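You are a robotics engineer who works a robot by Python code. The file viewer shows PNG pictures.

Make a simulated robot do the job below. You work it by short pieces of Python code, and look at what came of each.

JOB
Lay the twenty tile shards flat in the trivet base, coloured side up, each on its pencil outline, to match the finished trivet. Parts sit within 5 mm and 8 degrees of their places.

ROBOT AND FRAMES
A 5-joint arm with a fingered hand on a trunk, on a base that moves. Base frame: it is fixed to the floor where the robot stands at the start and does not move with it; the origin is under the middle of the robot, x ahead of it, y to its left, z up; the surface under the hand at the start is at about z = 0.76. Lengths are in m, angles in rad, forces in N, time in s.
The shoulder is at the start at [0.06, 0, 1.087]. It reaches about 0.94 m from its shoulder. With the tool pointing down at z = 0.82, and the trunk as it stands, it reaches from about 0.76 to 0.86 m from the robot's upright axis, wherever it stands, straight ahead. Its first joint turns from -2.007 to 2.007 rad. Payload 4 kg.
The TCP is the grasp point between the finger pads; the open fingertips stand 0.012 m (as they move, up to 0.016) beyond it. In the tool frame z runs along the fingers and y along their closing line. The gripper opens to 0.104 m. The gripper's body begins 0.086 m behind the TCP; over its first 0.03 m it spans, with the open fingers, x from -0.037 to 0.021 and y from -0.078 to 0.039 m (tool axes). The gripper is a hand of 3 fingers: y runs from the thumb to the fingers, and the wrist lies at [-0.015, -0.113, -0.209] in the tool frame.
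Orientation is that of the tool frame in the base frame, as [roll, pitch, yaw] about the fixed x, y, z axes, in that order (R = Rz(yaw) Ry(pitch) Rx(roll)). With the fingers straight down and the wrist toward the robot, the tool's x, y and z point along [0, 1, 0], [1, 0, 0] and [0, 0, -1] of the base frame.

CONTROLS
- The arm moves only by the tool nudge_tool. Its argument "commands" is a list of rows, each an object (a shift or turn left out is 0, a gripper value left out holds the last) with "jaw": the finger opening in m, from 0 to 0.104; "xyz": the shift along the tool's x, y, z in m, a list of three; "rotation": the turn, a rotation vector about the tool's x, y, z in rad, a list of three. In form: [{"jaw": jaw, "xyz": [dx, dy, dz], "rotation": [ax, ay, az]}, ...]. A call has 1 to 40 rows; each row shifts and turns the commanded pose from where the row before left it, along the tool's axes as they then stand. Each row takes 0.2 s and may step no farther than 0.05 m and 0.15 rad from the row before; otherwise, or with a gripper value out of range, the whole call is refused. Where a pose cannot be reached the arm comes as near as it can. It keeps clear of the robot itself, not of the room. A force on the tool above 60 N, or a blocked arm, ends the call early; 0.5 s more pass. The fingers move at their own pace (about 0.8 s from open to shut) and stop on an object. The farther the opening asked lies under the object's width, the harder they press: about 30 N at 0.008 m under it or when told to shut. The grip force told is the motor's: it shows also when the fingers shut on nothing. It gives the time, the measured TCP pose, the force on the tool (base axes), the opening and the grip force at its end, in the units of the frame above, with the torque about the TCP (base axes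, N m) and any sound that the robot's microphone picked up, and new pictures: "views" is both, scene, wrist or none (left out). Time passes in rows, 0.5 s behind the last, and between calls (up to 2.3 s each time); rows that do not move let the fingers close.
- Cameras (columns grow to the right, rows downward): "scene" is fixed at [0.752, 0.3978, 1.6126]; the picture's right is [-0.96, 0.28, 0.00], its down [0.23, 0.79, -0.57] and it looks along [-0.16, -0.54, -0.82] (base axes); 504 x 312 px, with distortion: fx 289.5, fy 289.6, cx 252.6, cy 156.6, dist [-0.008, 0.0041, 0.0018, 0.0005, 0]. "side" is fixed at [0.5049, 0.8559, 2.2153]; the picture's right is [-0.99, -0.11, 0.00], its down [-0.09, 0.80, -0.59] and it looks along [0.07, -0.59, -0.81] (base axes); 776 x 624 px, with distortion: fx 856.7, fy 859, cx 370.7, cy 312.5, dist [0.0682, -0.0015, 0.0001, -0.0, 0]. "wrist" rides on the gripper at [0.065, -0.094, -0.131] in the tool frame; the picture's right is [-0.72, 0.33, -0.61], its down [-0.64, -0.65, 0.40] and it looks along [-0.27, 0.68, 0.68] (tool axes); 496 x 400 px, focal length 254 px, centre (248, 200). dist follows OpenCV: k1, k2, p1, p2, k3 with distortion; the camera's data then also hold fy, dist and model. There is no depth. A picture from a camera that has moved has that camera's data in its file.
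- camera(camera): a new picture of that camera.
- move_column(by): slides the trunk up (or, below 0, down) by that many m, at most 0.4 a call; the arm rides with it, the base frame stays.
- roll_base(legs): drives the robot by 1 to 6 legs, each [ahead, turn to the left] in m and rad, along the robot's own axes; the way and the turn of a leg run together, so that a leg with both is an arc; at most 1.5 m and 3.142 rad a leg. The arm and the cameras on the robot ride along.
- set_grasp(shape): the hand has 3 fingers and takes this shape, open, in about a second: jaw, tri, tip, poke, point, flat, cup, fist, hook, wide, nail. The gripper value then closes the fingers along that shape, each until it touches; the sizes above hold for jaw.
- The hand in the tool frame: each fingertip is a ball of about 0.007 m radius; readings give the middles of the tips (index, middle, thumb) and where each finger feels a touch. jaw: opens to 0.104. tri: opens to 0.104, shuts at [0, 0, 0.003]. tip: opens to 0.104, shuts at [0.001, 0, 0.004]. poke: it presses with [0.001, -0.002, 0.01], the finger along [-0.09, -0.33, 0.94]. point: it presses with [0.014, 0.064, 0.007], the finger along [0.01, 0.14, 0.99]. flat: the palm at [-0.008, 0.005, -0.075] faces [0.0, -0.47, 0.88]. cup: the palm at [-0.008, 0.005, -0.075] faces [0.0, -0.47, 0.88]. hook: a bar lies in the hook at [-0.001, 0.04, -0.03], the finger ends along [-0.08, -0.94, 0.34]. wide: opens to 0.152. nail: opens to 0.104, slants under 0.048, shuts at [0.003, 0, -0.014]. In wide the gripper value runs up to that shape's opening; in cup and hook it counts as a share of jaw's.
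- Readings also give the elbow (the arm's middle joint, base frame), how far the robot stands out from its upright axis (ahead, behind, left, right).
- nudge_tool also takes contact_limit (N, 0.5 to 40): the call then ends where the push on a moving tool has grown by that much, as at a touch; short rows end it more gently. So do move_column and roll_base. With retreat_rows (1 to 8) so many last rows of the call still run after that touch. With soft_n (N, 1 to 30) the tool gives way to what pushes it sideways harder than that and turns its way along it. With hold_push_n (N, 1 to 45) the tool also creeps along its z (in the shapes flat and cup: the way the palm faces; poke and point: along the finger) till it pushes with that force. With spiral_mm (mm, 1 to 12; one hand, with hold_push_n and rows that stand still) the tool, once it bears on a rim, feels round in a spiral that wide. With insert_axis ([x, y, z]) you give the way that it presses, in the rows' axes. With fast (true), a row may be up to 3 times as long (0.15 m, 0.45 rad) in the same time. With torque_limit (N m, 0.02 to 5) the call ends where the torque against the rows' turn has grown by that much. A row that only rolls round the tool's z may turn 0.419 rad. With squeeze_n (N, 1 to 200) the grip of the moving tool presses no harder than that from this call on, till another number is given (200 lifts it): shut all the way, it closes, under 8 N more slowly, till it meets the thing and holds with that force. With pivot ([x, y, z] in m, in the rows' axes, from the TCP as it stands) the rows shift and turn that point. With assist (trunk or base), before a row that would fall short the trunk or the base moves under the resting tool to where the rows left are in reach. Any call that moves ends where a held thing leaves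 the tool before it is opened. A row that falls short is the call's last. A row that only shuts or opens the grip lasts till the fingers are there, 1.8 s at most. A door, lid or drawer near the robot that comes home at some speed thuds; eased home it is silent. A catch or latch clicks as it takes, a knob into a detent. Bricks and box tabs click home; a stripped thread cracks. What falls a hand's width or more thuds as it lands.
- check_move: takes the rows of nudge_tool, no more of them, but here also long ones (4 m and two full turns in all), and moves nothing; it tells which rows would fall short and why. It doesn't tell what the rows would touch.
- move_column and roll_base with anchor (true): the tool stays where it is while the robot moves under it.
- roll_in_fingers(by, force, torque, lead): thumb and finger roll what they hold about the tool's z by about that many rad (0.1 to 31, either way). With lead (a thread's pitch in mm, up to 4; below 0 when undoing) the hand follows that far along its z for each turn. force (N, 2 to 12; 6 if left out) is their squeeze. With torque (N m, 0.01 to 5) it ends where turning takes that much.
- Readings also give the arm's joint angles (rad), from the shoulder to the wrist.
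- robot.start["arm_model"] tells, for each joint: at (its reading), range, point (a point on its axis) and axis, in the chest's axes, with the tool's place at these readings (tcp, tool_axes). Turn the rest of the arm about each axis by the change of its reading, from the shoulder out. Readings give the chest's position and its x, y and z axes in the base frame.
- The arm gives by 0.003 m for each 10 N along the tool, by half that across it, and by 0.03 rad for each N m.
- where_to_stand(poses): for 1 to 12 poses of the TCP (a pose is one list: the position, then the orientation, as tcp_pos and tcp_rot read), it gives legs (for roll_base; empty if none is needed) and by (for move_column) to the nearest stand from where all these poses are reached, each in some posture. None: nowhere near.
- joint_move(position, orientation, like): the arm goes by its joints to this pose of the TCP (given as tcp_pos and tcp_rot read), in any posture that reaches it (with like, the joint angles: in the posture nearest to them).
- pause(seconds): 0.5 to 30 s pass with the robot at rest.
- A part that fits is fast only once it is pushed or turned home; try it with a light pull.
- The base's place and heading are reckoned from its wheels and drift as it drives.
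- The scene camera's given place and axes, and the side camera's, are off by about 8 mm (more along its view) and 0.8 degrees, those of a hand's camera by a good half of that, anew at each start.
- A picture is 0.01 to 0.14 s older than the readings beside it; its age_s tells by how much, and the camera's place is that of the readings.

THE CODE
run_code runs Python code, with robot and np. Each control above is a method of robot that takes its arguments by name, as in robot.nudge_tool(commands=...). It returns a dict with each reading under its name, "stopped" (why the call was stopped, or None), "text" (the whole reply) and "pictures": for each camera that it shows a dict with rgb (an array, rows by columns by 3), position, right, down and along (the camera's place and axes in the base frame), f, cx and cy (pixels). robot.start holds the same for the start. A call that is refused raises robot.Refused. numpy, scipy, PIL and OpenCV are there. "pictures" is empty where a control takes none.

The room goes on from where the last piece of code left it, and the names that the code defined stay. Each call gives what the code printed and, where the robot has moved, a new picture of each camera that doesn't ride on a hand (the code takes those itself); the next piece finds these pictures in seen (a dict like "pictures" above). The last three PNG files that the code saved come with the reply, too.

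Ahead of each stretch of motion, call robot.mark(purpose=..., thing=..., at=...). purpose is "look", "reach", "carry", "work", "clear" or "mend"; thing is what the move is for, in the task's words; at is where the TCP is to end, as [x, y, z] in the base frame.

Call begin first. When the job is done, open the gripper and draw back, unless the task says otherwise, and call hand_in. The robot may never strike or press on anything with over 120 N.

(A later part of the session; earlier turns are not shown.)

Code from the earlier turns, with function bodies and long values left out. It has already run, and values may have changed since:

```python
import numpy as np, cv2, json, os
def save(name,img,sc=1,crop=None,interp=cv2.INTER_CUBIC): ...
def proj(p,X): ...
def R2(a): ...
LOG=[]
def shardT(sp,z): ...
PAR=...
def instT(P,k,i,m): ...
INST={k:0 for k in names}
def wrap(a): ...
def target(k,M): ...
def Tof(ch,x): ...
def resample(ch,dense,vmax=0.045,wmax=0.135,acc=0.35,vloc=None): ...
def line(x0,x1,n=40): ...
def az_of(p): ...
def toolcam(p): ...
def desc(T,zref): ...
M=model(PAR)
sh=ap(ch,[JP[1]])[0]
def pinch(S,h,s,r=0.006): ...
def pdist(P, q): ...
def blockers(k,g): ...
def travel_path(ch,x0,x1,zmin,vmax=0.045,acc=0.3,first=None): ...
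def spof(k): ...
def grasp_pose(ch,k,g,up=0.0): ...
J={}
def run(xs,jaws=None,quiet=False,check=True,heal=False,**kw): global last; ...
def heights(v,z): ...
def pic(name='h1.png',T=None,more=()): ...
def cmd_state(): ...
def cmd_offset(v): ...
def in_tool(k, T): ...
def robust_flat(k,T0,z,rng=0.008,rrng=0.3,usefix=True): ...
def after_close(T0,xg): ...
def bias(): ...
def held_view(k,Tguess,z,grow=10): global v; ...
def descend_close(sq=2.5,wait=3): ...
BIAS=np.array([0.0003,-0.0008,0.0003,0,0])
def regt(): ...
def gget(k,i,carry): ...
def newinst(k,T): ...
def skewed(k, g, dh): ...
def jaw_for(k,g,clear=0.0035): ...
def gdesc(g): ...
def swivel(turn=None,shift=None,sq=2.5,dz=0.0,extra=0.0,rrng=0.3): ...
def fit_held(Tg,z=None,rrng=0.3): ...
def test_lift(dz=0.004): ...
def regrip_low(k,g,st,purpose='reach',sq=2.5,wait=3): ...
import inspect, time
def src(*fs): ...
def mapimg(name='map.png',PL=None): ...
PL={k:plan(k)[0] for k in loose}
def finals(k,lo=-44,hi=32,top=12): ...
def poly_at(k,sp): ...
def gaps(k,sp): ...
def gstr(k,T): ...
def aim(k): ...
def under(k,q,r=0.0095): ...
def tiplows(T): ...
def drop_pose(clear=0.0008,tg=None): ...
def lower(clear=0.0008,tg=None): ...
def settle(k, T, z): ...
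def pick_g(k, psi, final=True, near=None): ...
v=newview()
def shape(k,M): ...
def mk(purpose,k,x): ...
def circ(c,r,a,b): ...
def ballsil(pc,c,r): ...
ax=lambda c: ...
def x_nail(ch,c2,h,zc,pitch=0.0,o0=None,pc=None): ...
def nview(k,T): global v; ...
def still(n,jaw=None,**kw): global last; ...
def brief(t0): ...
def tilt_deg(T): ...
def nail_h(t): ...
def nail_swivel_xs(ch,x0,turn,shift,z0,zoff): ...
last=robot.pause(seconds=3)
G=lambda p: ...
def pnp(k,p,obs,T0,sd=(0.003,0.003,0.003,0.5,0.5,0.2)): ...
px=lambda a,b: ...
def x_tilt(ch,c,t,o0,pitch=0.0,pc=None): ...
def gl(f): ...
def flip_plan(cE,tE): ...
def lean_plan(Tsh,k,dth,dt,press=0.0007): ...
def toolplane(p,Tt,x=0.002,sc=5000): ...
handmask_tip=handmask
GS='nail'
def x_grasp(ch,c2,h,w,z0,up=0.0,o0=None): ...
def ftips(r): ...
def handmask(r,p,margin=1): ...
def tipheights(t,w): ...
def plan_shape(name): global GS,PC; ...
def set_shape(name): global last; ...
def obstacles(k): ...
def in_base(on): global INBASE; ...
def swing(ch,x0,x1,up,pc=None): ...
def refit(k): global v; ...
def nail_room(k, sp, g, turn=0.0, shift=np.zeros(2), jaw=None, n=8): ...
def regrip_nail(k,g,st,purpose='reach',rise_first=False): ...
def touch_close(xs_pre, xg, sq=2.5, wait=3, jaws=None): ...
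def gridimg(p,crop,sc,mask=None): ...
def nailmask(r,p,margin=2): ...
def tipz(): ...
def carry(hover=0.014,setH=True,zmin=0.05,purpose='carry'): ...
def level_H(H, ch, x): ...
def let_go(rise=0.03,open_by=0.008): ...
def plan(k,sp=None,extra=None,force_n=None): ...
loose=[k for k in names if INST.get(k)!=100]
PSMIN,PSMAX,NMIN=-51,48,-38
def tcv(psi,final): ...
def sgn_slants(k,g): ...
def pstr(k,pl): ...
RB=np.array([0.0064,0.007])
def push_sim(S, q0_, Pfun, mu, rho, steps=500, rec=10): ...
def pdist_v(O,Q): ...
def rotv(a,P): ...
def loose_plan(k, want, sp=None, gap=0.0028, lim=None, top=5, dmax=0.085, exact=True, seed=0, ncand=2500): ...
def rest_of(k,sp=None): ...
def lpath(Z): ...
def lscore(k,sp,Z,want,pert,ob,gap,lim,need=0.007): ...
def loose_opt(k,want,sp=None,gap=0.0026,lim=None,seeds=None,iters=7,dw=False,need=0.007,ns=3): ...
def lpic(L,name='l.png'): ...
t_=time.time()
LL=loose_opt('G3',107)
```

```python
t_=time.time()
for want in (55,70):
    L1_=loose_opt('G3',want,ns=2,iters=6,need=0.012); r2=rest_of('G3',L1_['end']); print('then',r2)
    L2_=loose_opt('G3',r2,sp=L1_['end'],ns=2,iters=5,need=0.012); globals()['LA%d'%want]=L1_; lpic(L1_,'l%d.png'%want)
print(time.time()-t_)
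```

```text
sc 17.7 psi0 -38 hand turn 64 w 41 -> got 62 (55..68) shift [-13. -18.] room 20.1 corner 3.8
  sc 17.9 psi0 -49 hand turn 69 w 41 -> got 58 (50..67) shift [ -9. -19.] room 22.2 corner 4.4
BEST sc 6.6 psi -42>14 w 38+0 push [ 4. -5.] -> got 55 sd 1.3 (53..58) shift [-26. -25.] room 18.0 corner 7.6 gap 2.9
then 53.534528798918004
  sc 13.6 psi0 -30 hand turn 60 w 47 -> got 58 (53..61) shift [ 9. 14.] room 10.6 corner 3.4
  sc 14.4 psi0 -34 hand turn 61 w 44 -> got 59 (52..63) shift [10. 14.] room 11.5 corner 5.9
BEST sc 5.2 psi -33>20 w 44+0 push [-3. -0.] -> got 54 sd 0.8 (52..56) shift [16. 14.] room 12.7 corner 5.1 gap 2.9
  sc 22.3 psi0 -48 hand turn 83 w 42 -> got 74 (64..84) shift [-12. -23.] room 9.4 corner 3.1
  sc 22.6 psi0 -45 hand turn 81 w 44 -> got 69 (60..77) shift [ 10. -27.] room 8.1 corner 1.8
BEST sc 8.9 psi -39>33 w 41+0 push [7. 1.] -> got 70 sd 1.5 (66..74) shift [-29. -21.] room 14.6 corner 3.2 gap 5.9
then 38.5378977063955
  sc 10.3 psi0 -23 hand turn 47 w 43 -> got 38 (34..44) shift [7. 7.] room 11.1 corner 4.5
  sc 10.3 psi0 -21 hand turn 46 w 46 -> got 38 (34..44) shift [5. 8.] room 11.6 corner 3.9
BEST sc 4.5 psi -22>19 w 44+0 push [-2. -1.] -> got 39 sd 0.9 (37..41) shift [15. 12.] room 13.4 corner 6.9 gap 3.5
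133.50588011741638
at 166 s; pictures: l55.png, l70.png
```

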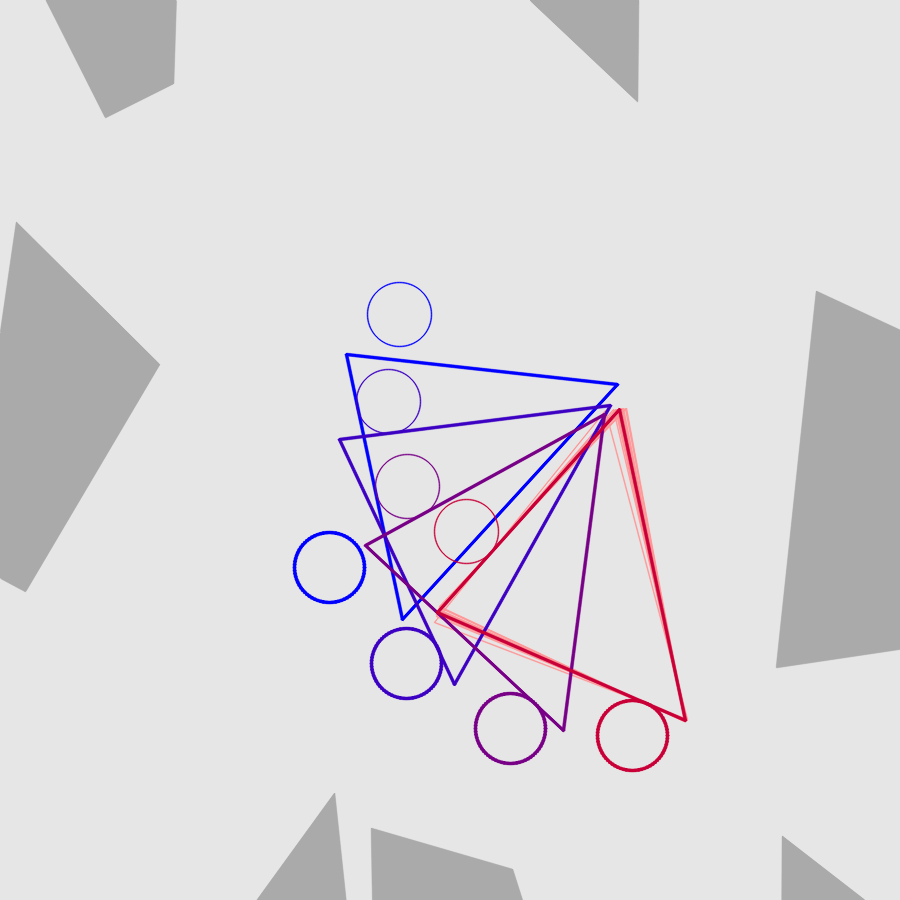

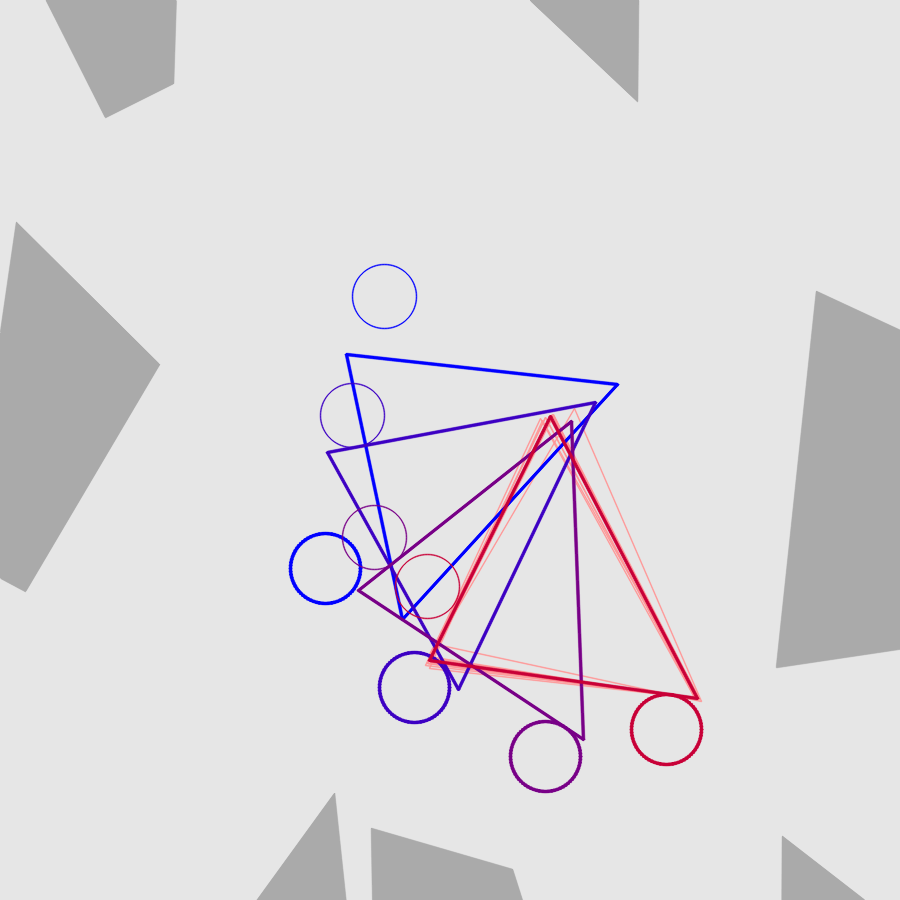

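```python
def loose_xs(ch,L,b,up=0.0006):
    z=L['z']; Pf=lpath(z[None]); dense=[]; o=None
    for u in np.linspace(0,1,41):
        P=Pf(u)[0]; d=P[0]-P[1]; x=x_grasp(ch,P.mean(0)+L.get('d',0),np.arctan2(d[1],d[0]),np.linalg.norm(d)-0.0145,M['zt'],up,o); o=x[3:]; dense.append(x+np.r_[b[:3],0,0])
    return np.array(dense)
def loose_approach(L,near=False,purpose='reach'):
    k=L['k']; ch,x0=cmd_state(); xg=loose_xs(ch,L,BIAS)[0]; x1=xg+[0,0,0.012,0,0]; jaw=L['z'][3]-0.0145; mk(purpose,k,xg)
    if near:
        xa=x0+[0,0,0.012,0,0]; xs=np.array([x0,x0*0.6+xa*0.4]+list(swing(ch,xa,x1,0.003))); jw=[None]*len(xs); jw[3]=jaw if abs(jaw-last['gripper_width'])>0.003 else None
        if jw[3] is None and abs(jaw-last['gripper_width'])>0.001: jw[3]=jaw
    else: xs=travel_path(ch,x0,x1,M['zt']+0.052); jw=[None,jaw]+[None]*(len(xs)-2)
    run(xs,jw,heal=True,squeeze_n=200); J.clear(); J.update(k=k,L=L); refit(k)
def loose_stroke(purpose='work',back=0.001):
    L=J['L']; k=L['k']; L['d']=spof(k)[:2]-L['sp'][:2]; ch,x0=cmd_state(); dense=loose_xs(ch,L,bias()); xg=dense[0]
    xs=np.r_[[x0,np.r_[xg[:2],x0[2]-0.004,xg[3:]],xg+[0,0,0.002,0,0]],resample(ch,dense,vmax=0.010,wmax=0.125,acc=0.4)]; mk(purpose,k,xs[-1]); run(xs,heal=True)
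    Tg=shardT(L['end']+np.r_[L['d'],0],M['zt']+M['th']); held_view(k,Tg,M['zt'],14); print(v['q'],'balls',heights(v,M['zt']),'cmd-seen',(cmd_offset(v)*1e3).round(1))
    T,sd,ms,fv=robust_flat(k,Tg,M['zt'],0.012,0.4); print('expect',desc(Tg,M['zt'])); print('found ',desc(T,M['zt']),[e['res'].round(1) for e in ms]); J['T']=T; J['ms']=ms; newinst(k,T); print('rest %.1f'%rest_of(k))
robot.mark(purpose='reach',thing='green tile shard',at=[0.77,0.11,0.772])
still(1,jaw=0.054,squeeze_n=200)
set_shape('tip'); loose_approach(LA55); fv=pic()
```

```text
0.8s [0.6013, -0.4321, 0.8033] F [0.8, 0.5, 0.0] w 53.5 grip 0.0 tips [[1.7, 33.7, -8.4], [-0.1, -35.0, -11.4]]
   >> mean force: [0.24, -0.04, -0.34]
  shape tip 0.9s w 98 None
  n16 4.0s cmdoff [-0.  0. -0.] err [0.9 0.9 0.3 0.7 1.1] F [-0.3, 0.3, 0.8] w 37.7 grip 0.0
n13 mad 0.19 corr [-0.2  0.2  0.5  3.1  2.2  4.9] sd 0.38 cmd-seen [-0.3 -1.5  1.   2.6 -3.8] shard moved [-0.7  0.1 -0.4] [array([-0.1,  0.1]), array([ 0., -0.])]
at 171 s; pictures: scene, side, h1.png
```

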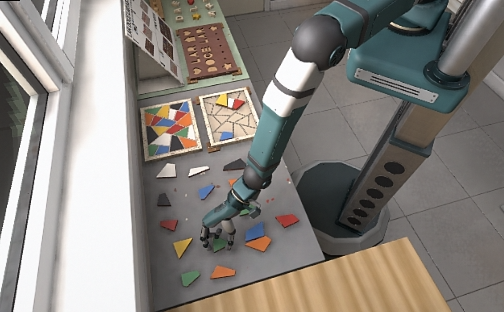

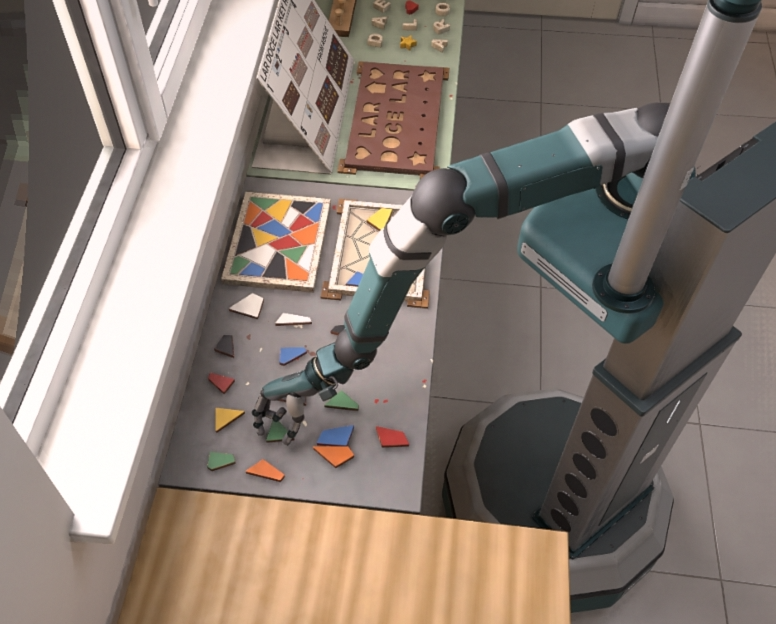

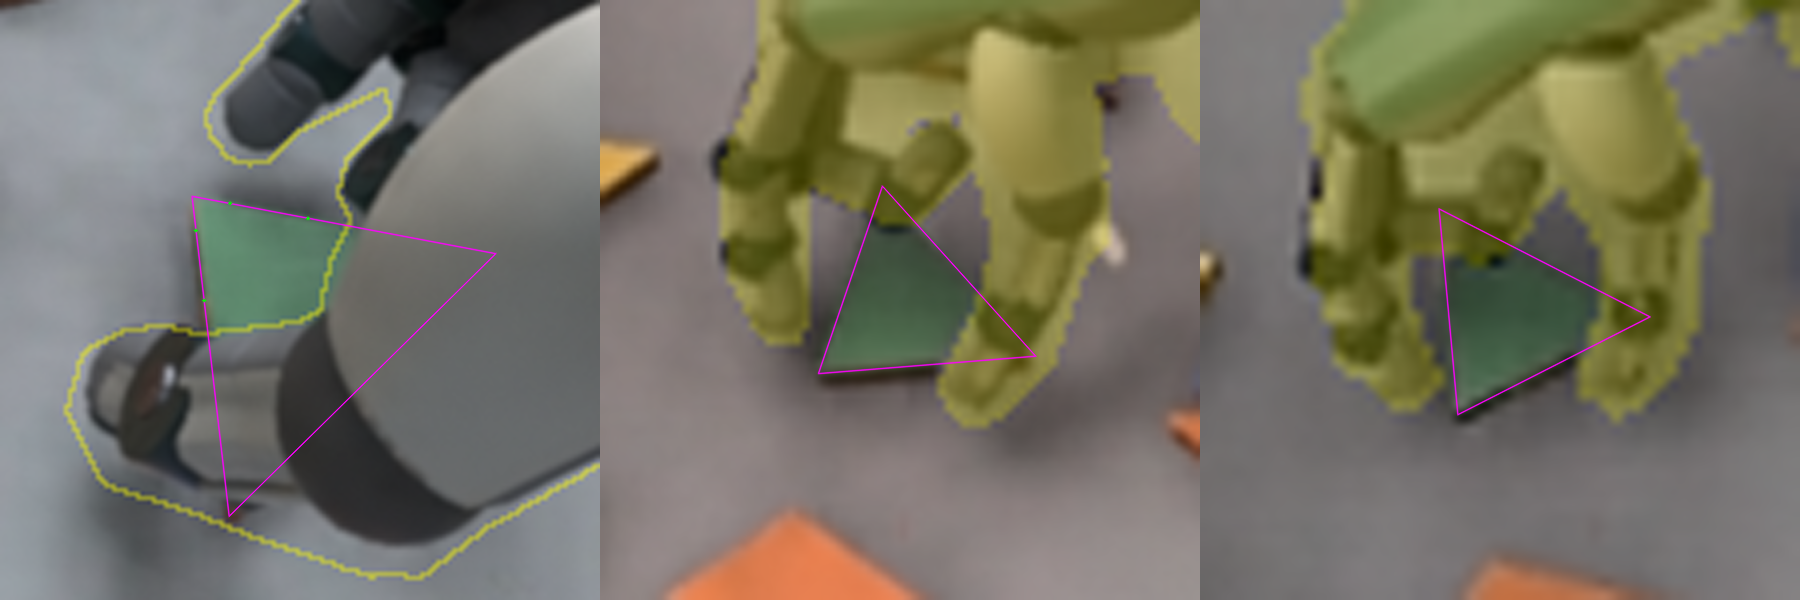

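```python
loose_stroke(); fv=pic(more=[('G3',shardT(LA55['end'],M['zt']+M['th']))])
```

```text
n15 3.3s cmdoff [-0. -0.  0.] err [ 0.8  1.  -0.6  2.2 -1.7] F [-0.3, 0.0, 0.6] w 37.6 grip 0.1
n23 mad 0.16 corr [-1.   0.5 -0.3  0.6  0.8  1.6] sd 0.08 balls [7.1 8.4] cmd-seen [ 0.5  1.1  1.6 -1.8  4.5]
expect xy [738.9  74.5] top 8.0 yaw -8.3 tilt(0.0,-0.0)
found  xy [740.2  71.7] top 8.0 yaw -9.6 tilt(0.0,0.0) [array([-0.1,  0.1]), array([ 0., -0.])]
rest 54.6
at 175 s; pictures: scene, side, h1.png
```

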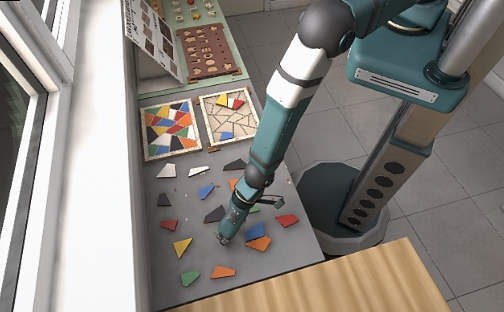

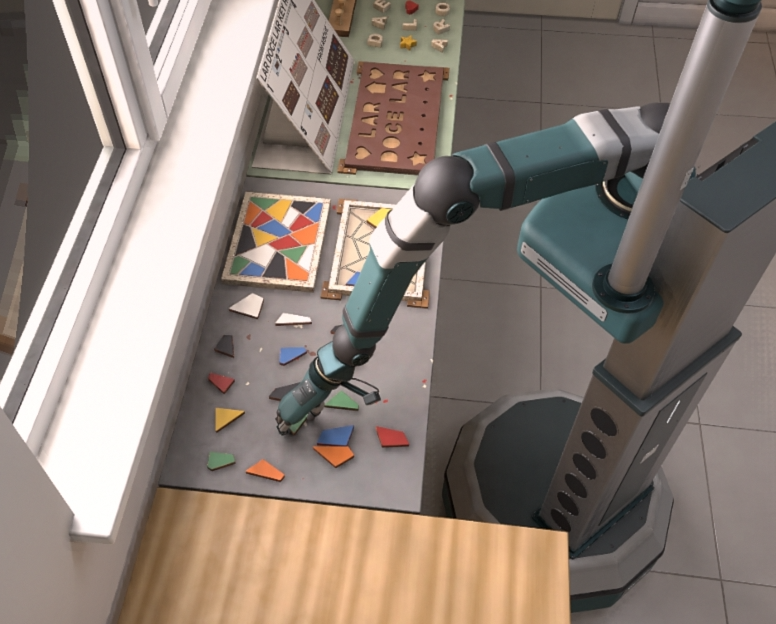

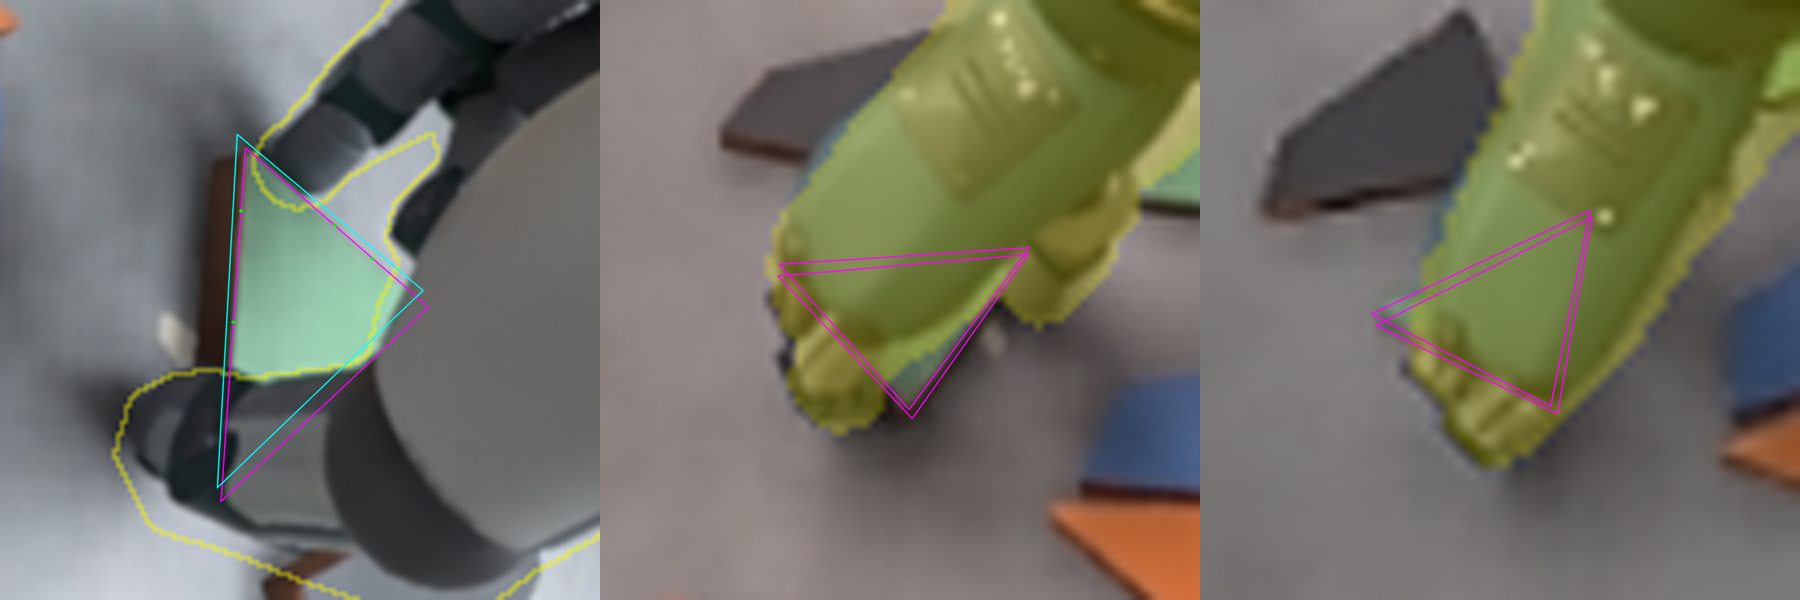

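```python
LL=loose_opt('G3',rest_of('G3'),ns=2,iters=6,need=0.011); lpic(LL)
loose_approach(LL,near=True); fv=pic()
```

```text
sc 13.8 psi0 -31 hand turn 61 w 47 -> got 59 (54..63) shift [ 9. 14.] room 8.3 corner 3.5
  sc 14.7 psi0 -34 hand turn 62 w 45 -> got 59 (52..63) shift [ 7. 17.] room 10.7 corner 4.5
BEST sc 5.5 psi -33>21 w 46+0 push [3. 1.] -> got 54 sd 0.9 (52..57) shift [16. 18.] room 11.3 corner 4.2 gap 3.6
  n11 2.6s cmdoff [ 0. -0.  0.] err [-1.   0.8  0.2 -0.9  6.4] F [0.9, 0.5, -0.6] w 44.7 grip 0.1
n26 mad 0.19 corr [-0.3 -0.1  1.2 -1.8  2.  -0.9] sd 0.11 cmd-seen [-0.1 -0.6  1.1 -1.1 -2.8] shard moved [ 0.1  0.3 -0.5] [array([-0.2, -0.2]), array([-0. , -0.2]), array([-0.7, -0.4])]
at 177 s; pictures: scene, side, l.png, h1.png
```

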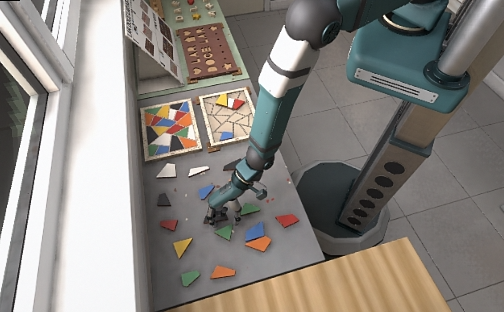

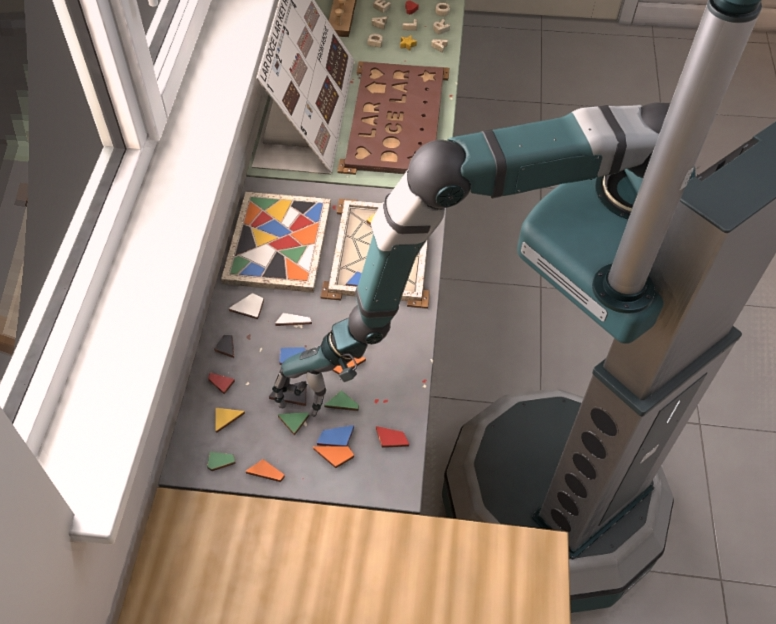

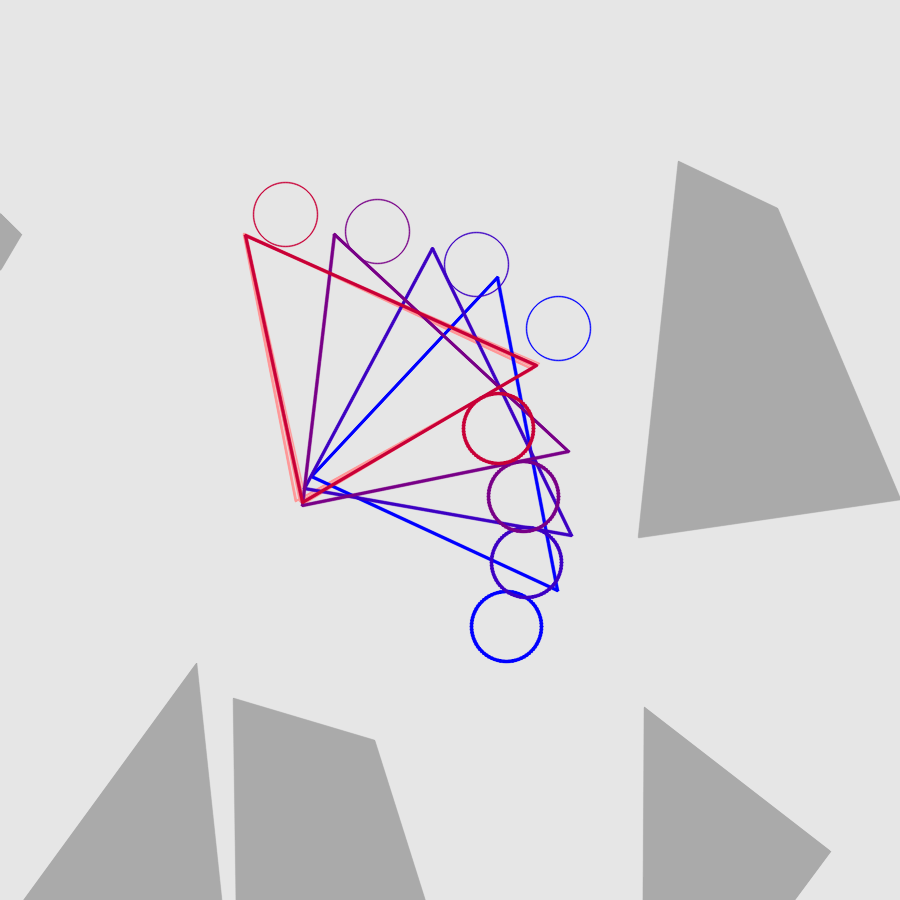

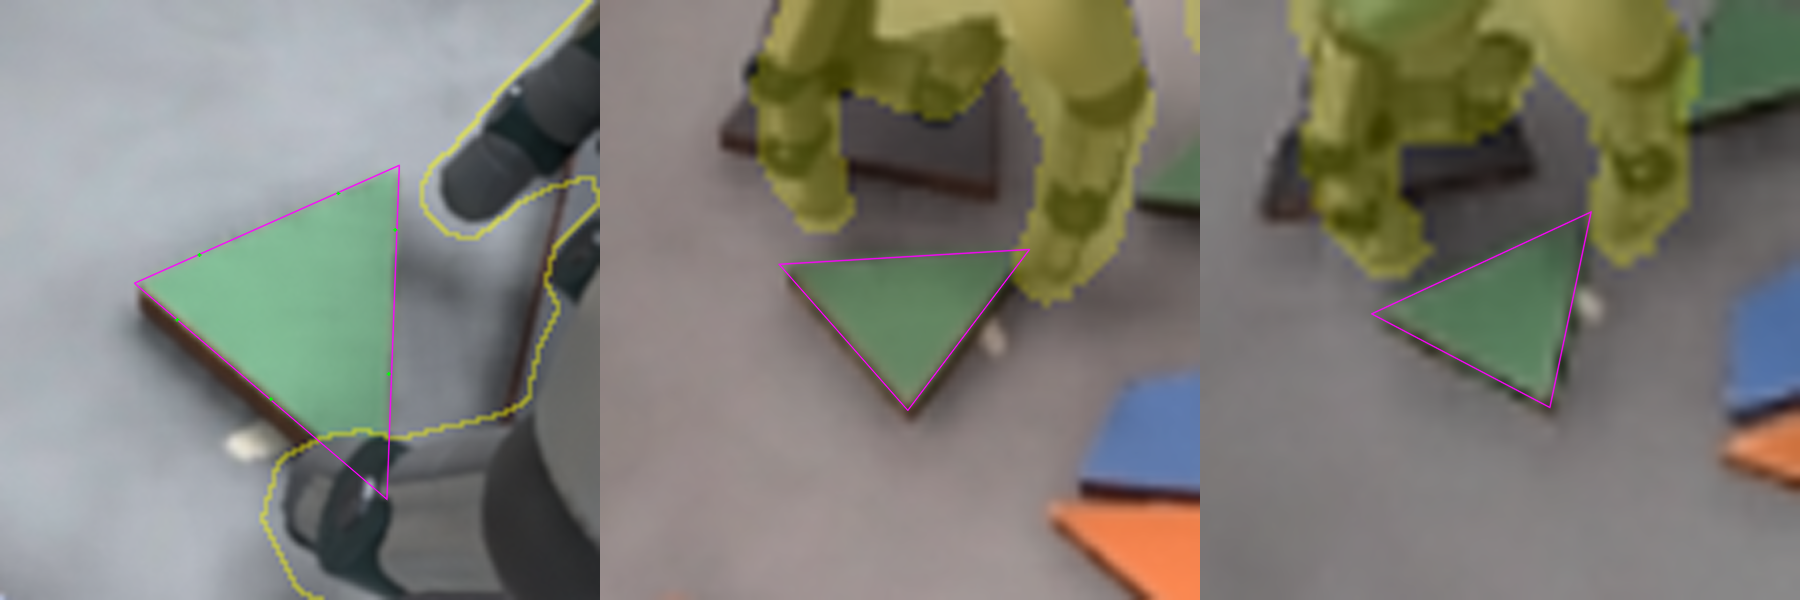

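```python
loose_stroke(); fv=pic(more=[('G3',shardT(LL['end'],M['zt']+M['th']))])
for pl in plan('G3')[:1]: print(pstr('G3',pl))
```

```text
n15 3.5s cmdoff [ 0.  0. -0.] err [ 0.3 -0.3  0.3  1.5  3. ] F [0.8, 0.1, -0.8] w 44.8 grip 0.0
n21 mad 0.16 corr [-1.   0.1  0.1 -0.4  0.2  1.2] sd 0.11 balls [7.6 8.7] cmd-seen [-0.6  1.1  1.5 -0.2  1.3]
expect xy [755.8  90. ] top 8.0 yaw 45.7 tilt(0.0,0.0)
found  xy [758.2  89.7] top 8.0 yaw 45.4 tilt(0.0,-0.0) [array([-0.2, -0.1]), array([ 0. , -0.2]), array([-0.2, -0.2])]
rest 0.4
   28 [t psi  12> 13 ob [ 0 -8]/16 w 52 off -1.0 V] [['W1', 'R3', 'K3'], ['W3']]
at 181 s; pictures: scene, side, h1.png
```

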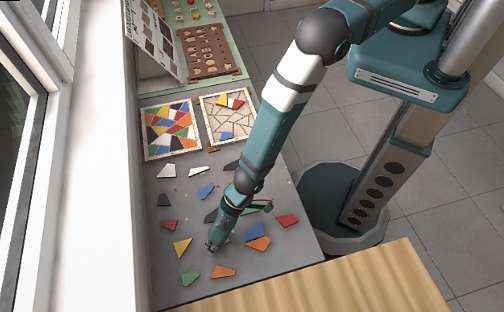

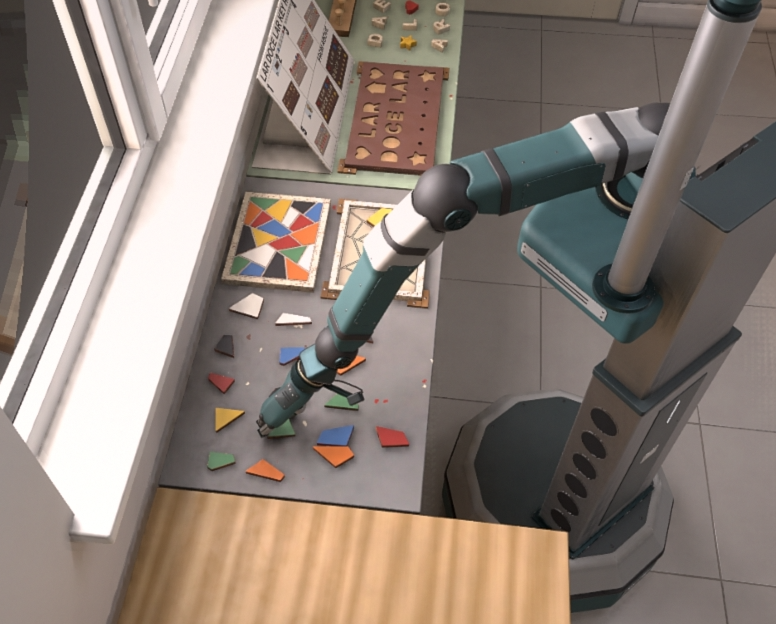

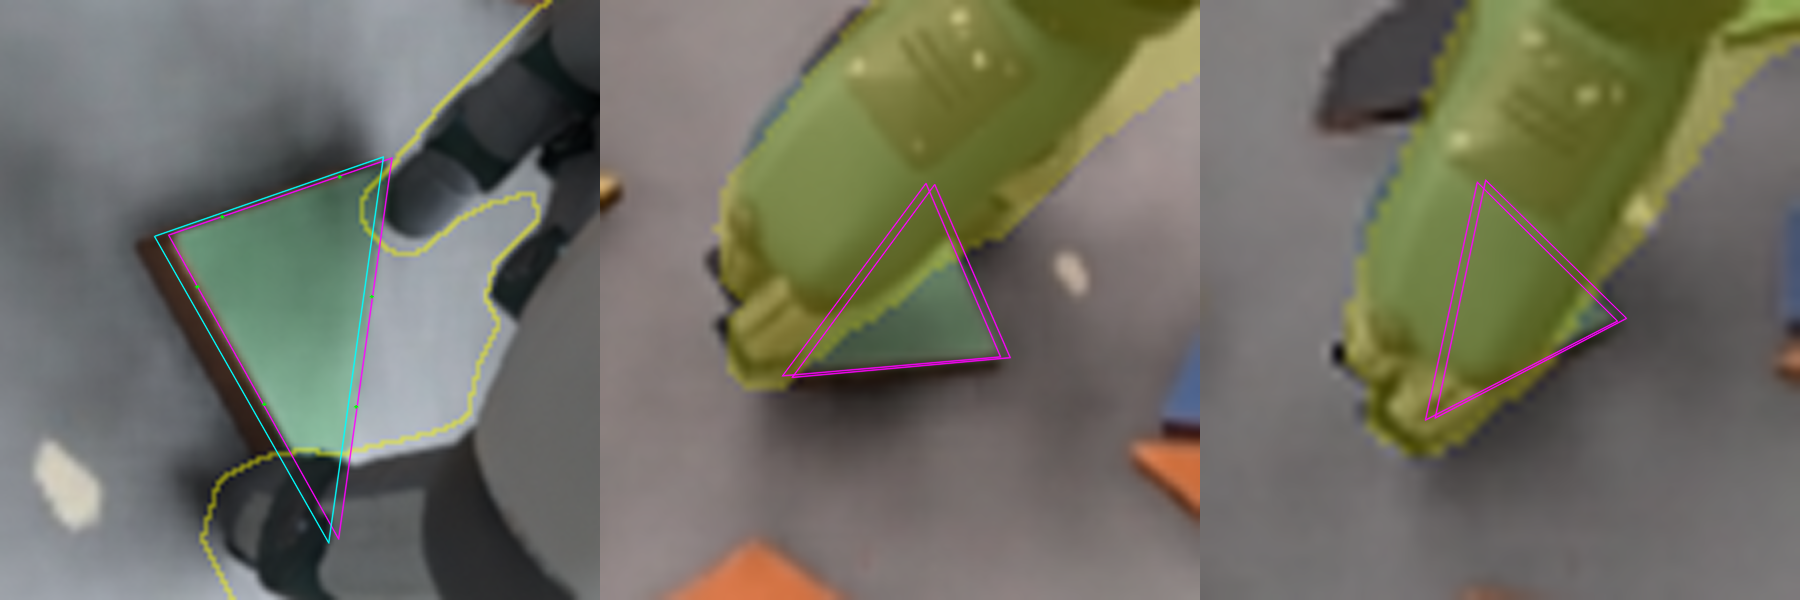

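```python
def ext(jaw): return max(0,jaw-0.048)*1.13
def along(ch,x,d): return x+np.r_[-Tof(ch,x)[:3,2]*d,0,0]
_nm=nailmask
def nailmask(r,p,margin=2):
    w=r['gripper_width']
    if w>0.058: return handmask_tip(r,p,margin+3)
    m_=_nm(dict(r,gripper_width=min(w,0.05)),p,margin)
    if w>0.047:
        mk_=m_.astype(np.uint8); pc=toolcam(p); ft=np.array(r['fingertips'])
        for c,r_,e in ((proj(pc,ft[0]),11,np.array([17,-24])),(proj(pc,ft[2]),18,np.array([0,30]))): cv2.line(mk_,tuple(np.round(c*8).astype(int)),tuple(np.round((c+e)*8).astype(int)),1,2*r_,8,3)
        m_=mk_>0
    return m_
def nail_jaw(k,g):
    j=jaw_for(k,g,0.005)
    return j if j<=0.0475 else max(0.0475,g['w']+0.0025)
def regrip_nail(k,g,st,purpose='reach',rise_first=True):
    jaw=nail_jaw(k,g); sp=spof(k); print('regrip',gdesc(g),'jaw %.0f'%(jaw*1e3),'psi %.0f'%np.degrees(wrap(g['h']+sp[2]-az_of(sp))),'nail room %.1f'%(nail_room(k,sp,g,jaw=jaw)*1e3))
    ch,x0=cmd_state(); old=GS; plan_shape('nail'); xg=grasp_pose(ch,k,g)+BIAS; x1=along(ch,xg,ext(jaw))+[0,0,0.012,0,0]; plan_shape(old); mk(purpose,k,xg)
    xa=x0+[0,0,0.014,0,0]; held=last['gripper_force']>1; pre=[x0,x0*0.55+xa*0.45]; jw0=[None,None]
    if GS=='nail':
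        if held: pre=[x0,x0]+pre; jw0=[None,last['gripper_width']+0.009,None,None]
    else:
        if rise_first:
            run(np.array(([x0,x0] if held else [])+pre+[xa]),([None,last['gripper_width']+0.011] if held else [])+[None]*3,squeeze_n=200); pre=[]; jw0=[]
        set_shape('nail')
    xs=swing(ch,xa,x1,0.004)
    if old!='nail' and len(xs)<6:
        # the tips draw back as they shut, so the hand sinks only afterwards
        xs=np.array([xa,np.r_[(xa+x1)[:2]/2,xa[2],(xa+x1)[3:]/2],np.r_[x1[:2],0.8*xa[2]+0.2*x1[2],x1[3:]],np.r_[x1[:2],0.4*xa[2]+0.6*x1[2],x1[3:]],x1]) if np.abs(xa-x1)[3:].max()<0.26 else line(xa,x1,7)
    xs=np.array(pre+list(xs)); jw=jw0+[None]*(len(xs)-len(jw0)); jw[min(len(pre)+1,len(xs)-1)]=jaw; run(xs,jw,heal=True,squeeze_n=200)
    J.clear(); J.update(k=k,st=st,g=g,jaw=jaw); refit(k)
_dc=descend_close
def descend_close(sq=None,wait=3):
    sq=(4 if GS=='nail' else 2.5) if sq is None else sq
    if GS!='nail' or J['jaw']<=0.048: return _dc(sq,wait)
    k,g=J['k'],J['g']; ch,x0=cmd_state(); b=bias() if len(v['ms'])>=14 else BIAS; xg=grasp_pose(ch,k,g)+np.r_[b[:3],0,0]; j0=J['jaw']; j1=min(j0-0.0032,g['w']-0.0007); e0,e1,e2=ext(j0),ext(j1),ext(g['w']-0.0037)
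    A=lambda e,z=0:along(ch,xg,e)+[0,0,z,0,0]; x1=A(e0)
    xs=[x0,np.r_[x1[:2],x0[2]-0.004,x1[3:]],A(e0,0.003),A(e0,0.0008),A(e0,0.0003),A((e0+e1)/2,0.0005),A(e1,0.0008),A(e1,-0.0004),A(e1,-0.0016),A(e1,-0.0026)]; jw=[None]*4+[j1]+[None]*5
    xs+=[A(e1-(e1-e2)*u,-0.0026-0.0005*u) for u in (0.25,0.65,1.0,1.0)]; jw+=[0.0,None,None,None]
    run(np.array(xs),jw,squeeze_n=sq,contact_limit=1.2,retreat_rows=4); after_close(instT(PAR,k,INST[k],M),A(e2))
k='G3'; g=gget(k,356,True); print(gdesc(g),sgn_slants(k,g))
S=shape(k,M); h_=np.arctan2(*(S[0]-0)[::-1]); print(np.degrees(h_),np.degrees(g['h']))
for hd in (-15,-12,-10,-8,-5.6):
    h_=np.radians(hd); q=pinch(S,h_,S[0]@[-np.sin(h_),np.cos(h_)]); print(hd,gdesc(q))
```

```text
slant [-8. -0.] w 52 off -1.0 corner 0.0 V [ 0 -8]
-5.668604033413326 352.0
-15 slant [-0. -0.] w 52 off 5.8 corner 0.0 V
-12 slant [-0. -4.] w 52 off 3.7 corner 0.0 V
-10 slant [-1. -6.] w 52 off 2.3 corner 0.0 V
-8 slant [-1. -8.] w 52 off 0.9 corner 0.0 V
-5.6 slant [ -1. -11.] w 53 off -0.7 corner 0.0 V
at 181 s; pictures: none, as the robot has not moved
```

```python
def vpinch(k,iv,hd):
    S=shape(k,M); h_=np.radians(hd); q=pinch(S,h_,S[iv]@[-np.sin(h_),np.cos(h_)]); q['rob']=np.degrees(np.abs(q['ob']).max()); q['nv']=sum(q['vert']); return q
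g=vpinch('G3',0,-6.5); regrip_nail('G3',g,dict(a=0,b=0,final=True)); print(last['fingertips']); fv=pic()
```

```text
regrip slant [ -1. -10.] w 53 off -0.1 corner 0.0 V jaw 55 psi 14 nail room 19.5
  n2 0.8s cmdoff [ 0. -0.  0.] err [-0.1  0.8 -1.   2.2  3.3] F [-0.1, 0.4, 0.0] w 44.8 grip 0.1
  shape nail 0.9s w 96 None
  n4 2.8s cmdoff [ 0. -0.  0.] err [0.6 0.8 0.1 2.2 1.2] F [-0.6, -0.8, -0.4] w 56.2 grip 0.1
n20 mad 0.25 corr [-0.2  1.   0.3  0.6  2.8 -0.3] sd 0.11 cmd-seen [-0.5  0.6  1.5 -3.1  1.8] shard moved [-0.5  0.   0.7] [array([-0.3, -0. ]), array([-0. , -0.4]), array([-0.2, -0.4])]
[[0.0, 0.0332, -0.0077], [-0.0098, -0.0039, -0.0477], [0.0001, -0.0343, -0.0079]]
at 185 s; pictures: scene, side, h1.png
```

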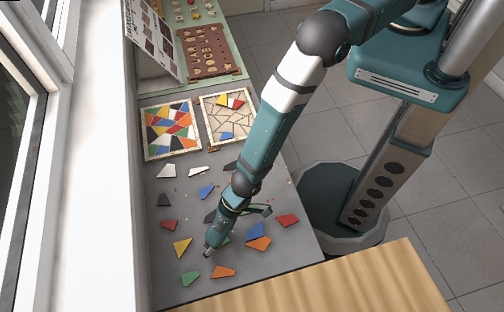

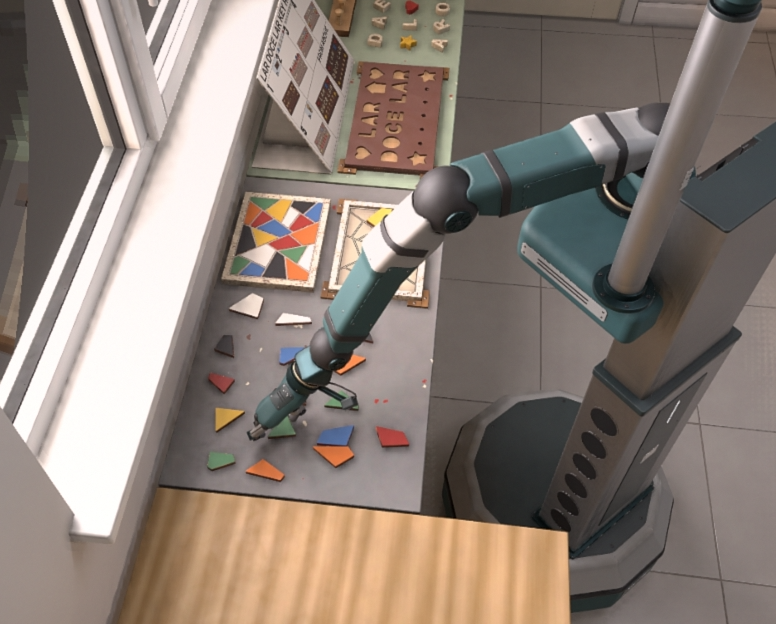

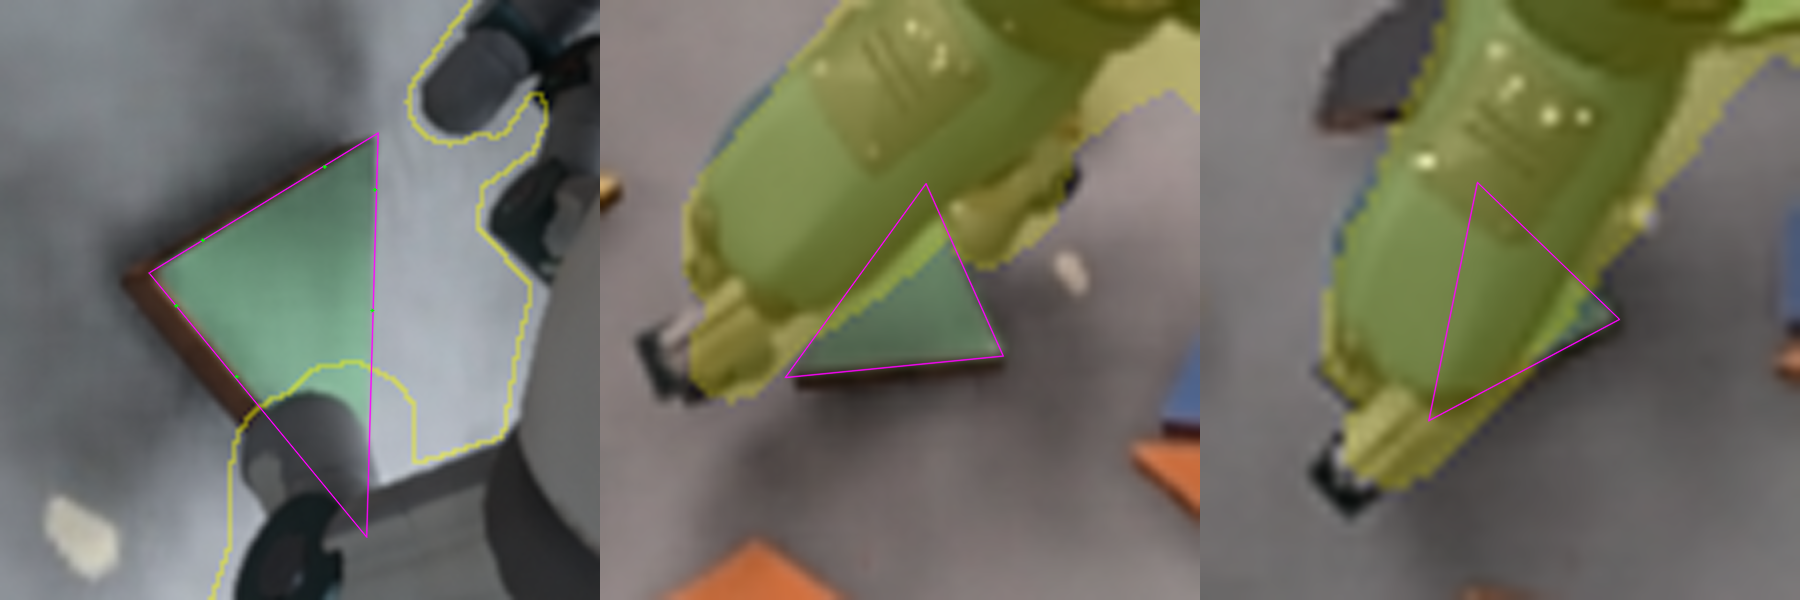

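```python
r_=robot.camera(camera='wrist'); print([ (k_,r_[k_]) for k_ in r_ if k_ in ('fingertips','gripper_width','time_s')])
descend_close(); print(last['fingertips']); fv=pic()
```

```text
[]
  n13 3.3s cmdoff [ 0. -0.  0.] err [ 0.3 -0.1  1.1  4.7 -1.8] F [-0.6, 0.7, 0.5] w 39.1 grip 4.0
   >> stopped in row 12: the held thing left the tool; the commanded pose is now the measured one
n16 mad 0.14 corr [-1.1  1.3  0.6 -1.2  2.3  1.7] sd 0.16 cmd-plan [ 0.3 -0.2 -1.   5.1 -1.3] cmd-seen [0.2 0.9 1.7 0.6 2.3] balls [6.5 7.1]
was xy [757.7  89.8] top 8.0 yaw 46.2 tilt(0.0,0.0)
now xy [758.9  95.9] top 8.0 yaw 58.3 tilt(-0.0,0.0) [array([-0.1,  0.1]), array([ 0.2, -0.2])] slant [-57.  -3.] off -1.7 w 40.3
[[0.0016, 0.0249, -0.0136], [-0.0083, -0.0043, -0.0529], [0.002, -0.0258, -0.016]]
at 189 s; pictures: scene, side, h1.png
```

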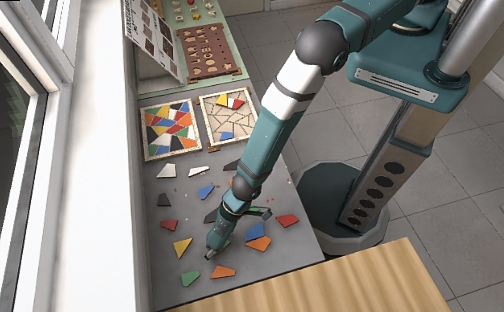

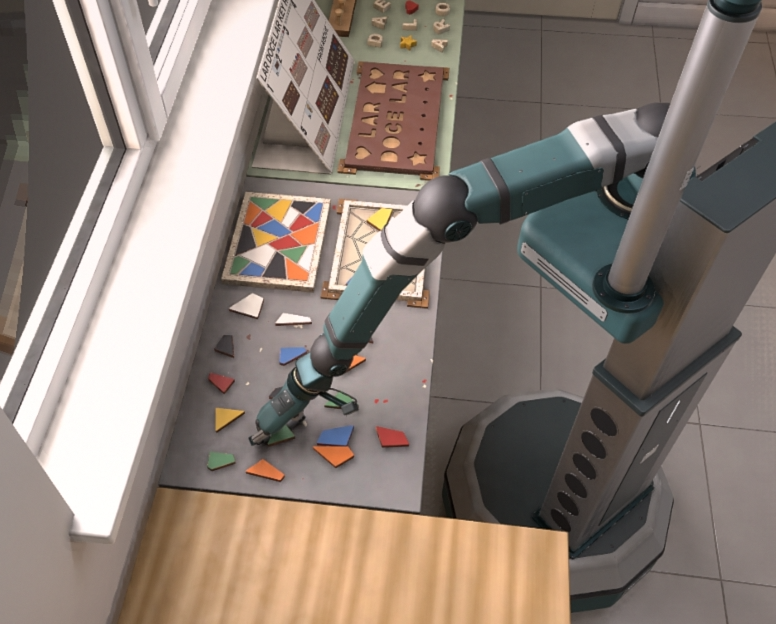

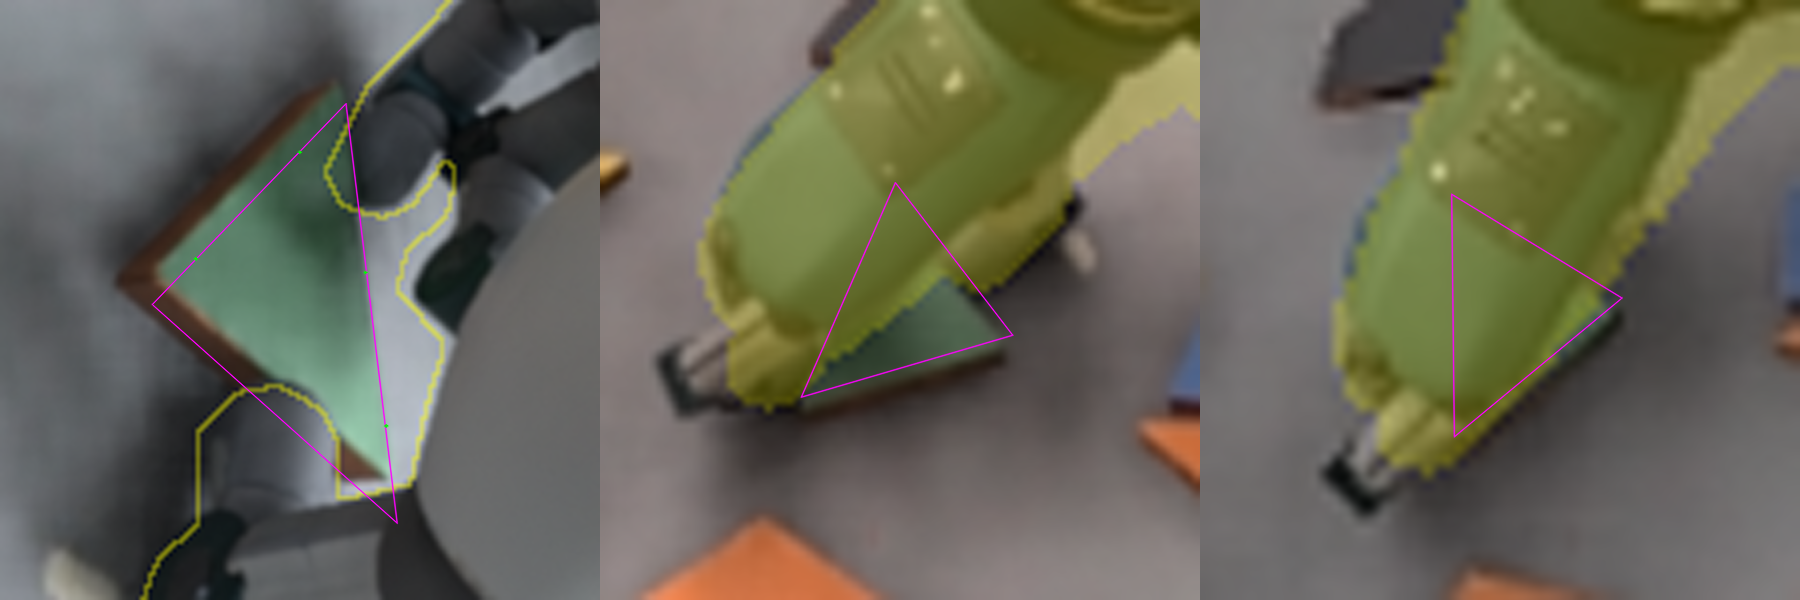

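```python
held_view('G3',J['T'],M['zt'],14); print(v['q']); T,sd,ms,fv=robust_flat('G3',J['T'],M['zt'],0.014,0.4); print(desc(T,M['zt']),[e['res'].round(1) for e in ms],in_tool('G3',T)); J['T']=T; J['ms']=ms; fv=pic(); print(LOG[-1][1]['text'])
```

```text
n16 mad 0.14 corr [-1.1  1.3  0.6 -1.3  2.3  1.6] sd 0.16
xy [760.  100.1] top 8.0 yaw 59.4 tilt(0.0,0.0) [array([-0.2,  0. ]), array([ 0. , -0.4]), array([-0.3, -0.9])] slant [-56.  -2.] off -4.1 w 36.4
time_s: 188.7
tcp_pos: [0.768, 0.0936, 0.7545]
tcp_rot: [-3.141, 0.202, 2.266]
wrist_force: [-0.6, 0.7, 0.5]
ft_torque: [-0.03, -0.01, -0.04]
gripper_width: 0.0391
gripper_force: 4.0
shape: nail
fingertips: [[0.0016, 0.0249, -0.0136], [-0.0083, -0.0043, -0.0529], [0.002, -0.0258, -0.016]]
joint angles: [-1.218, 1.559, 0.0, 1.122, 0.0, -0.208, -0.328]
elbow: [0.4912, -0.037, 1.2655]
joints allow a turn about the tool's z of: [0.0, 0.0]
trunk travel left (down, up): [-0.811, 0.179]
robot x, y, heading: [0.1378, -0.1389, -0.783]
stands out: [0.308, 0.286, 0.676, 0.326]
chest position: [0.1389, -0.1385, 1.2967]
chest axes: [[0.7085, -0.7058, 0.0], [0.7058, 0.7085, -0.0002], [0.0001, 0.0001, 1.0]]
stopped in row 12: the held thing left the tool; the commanded pose is now the measured one
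at 189 s; pictures: h1.png
```

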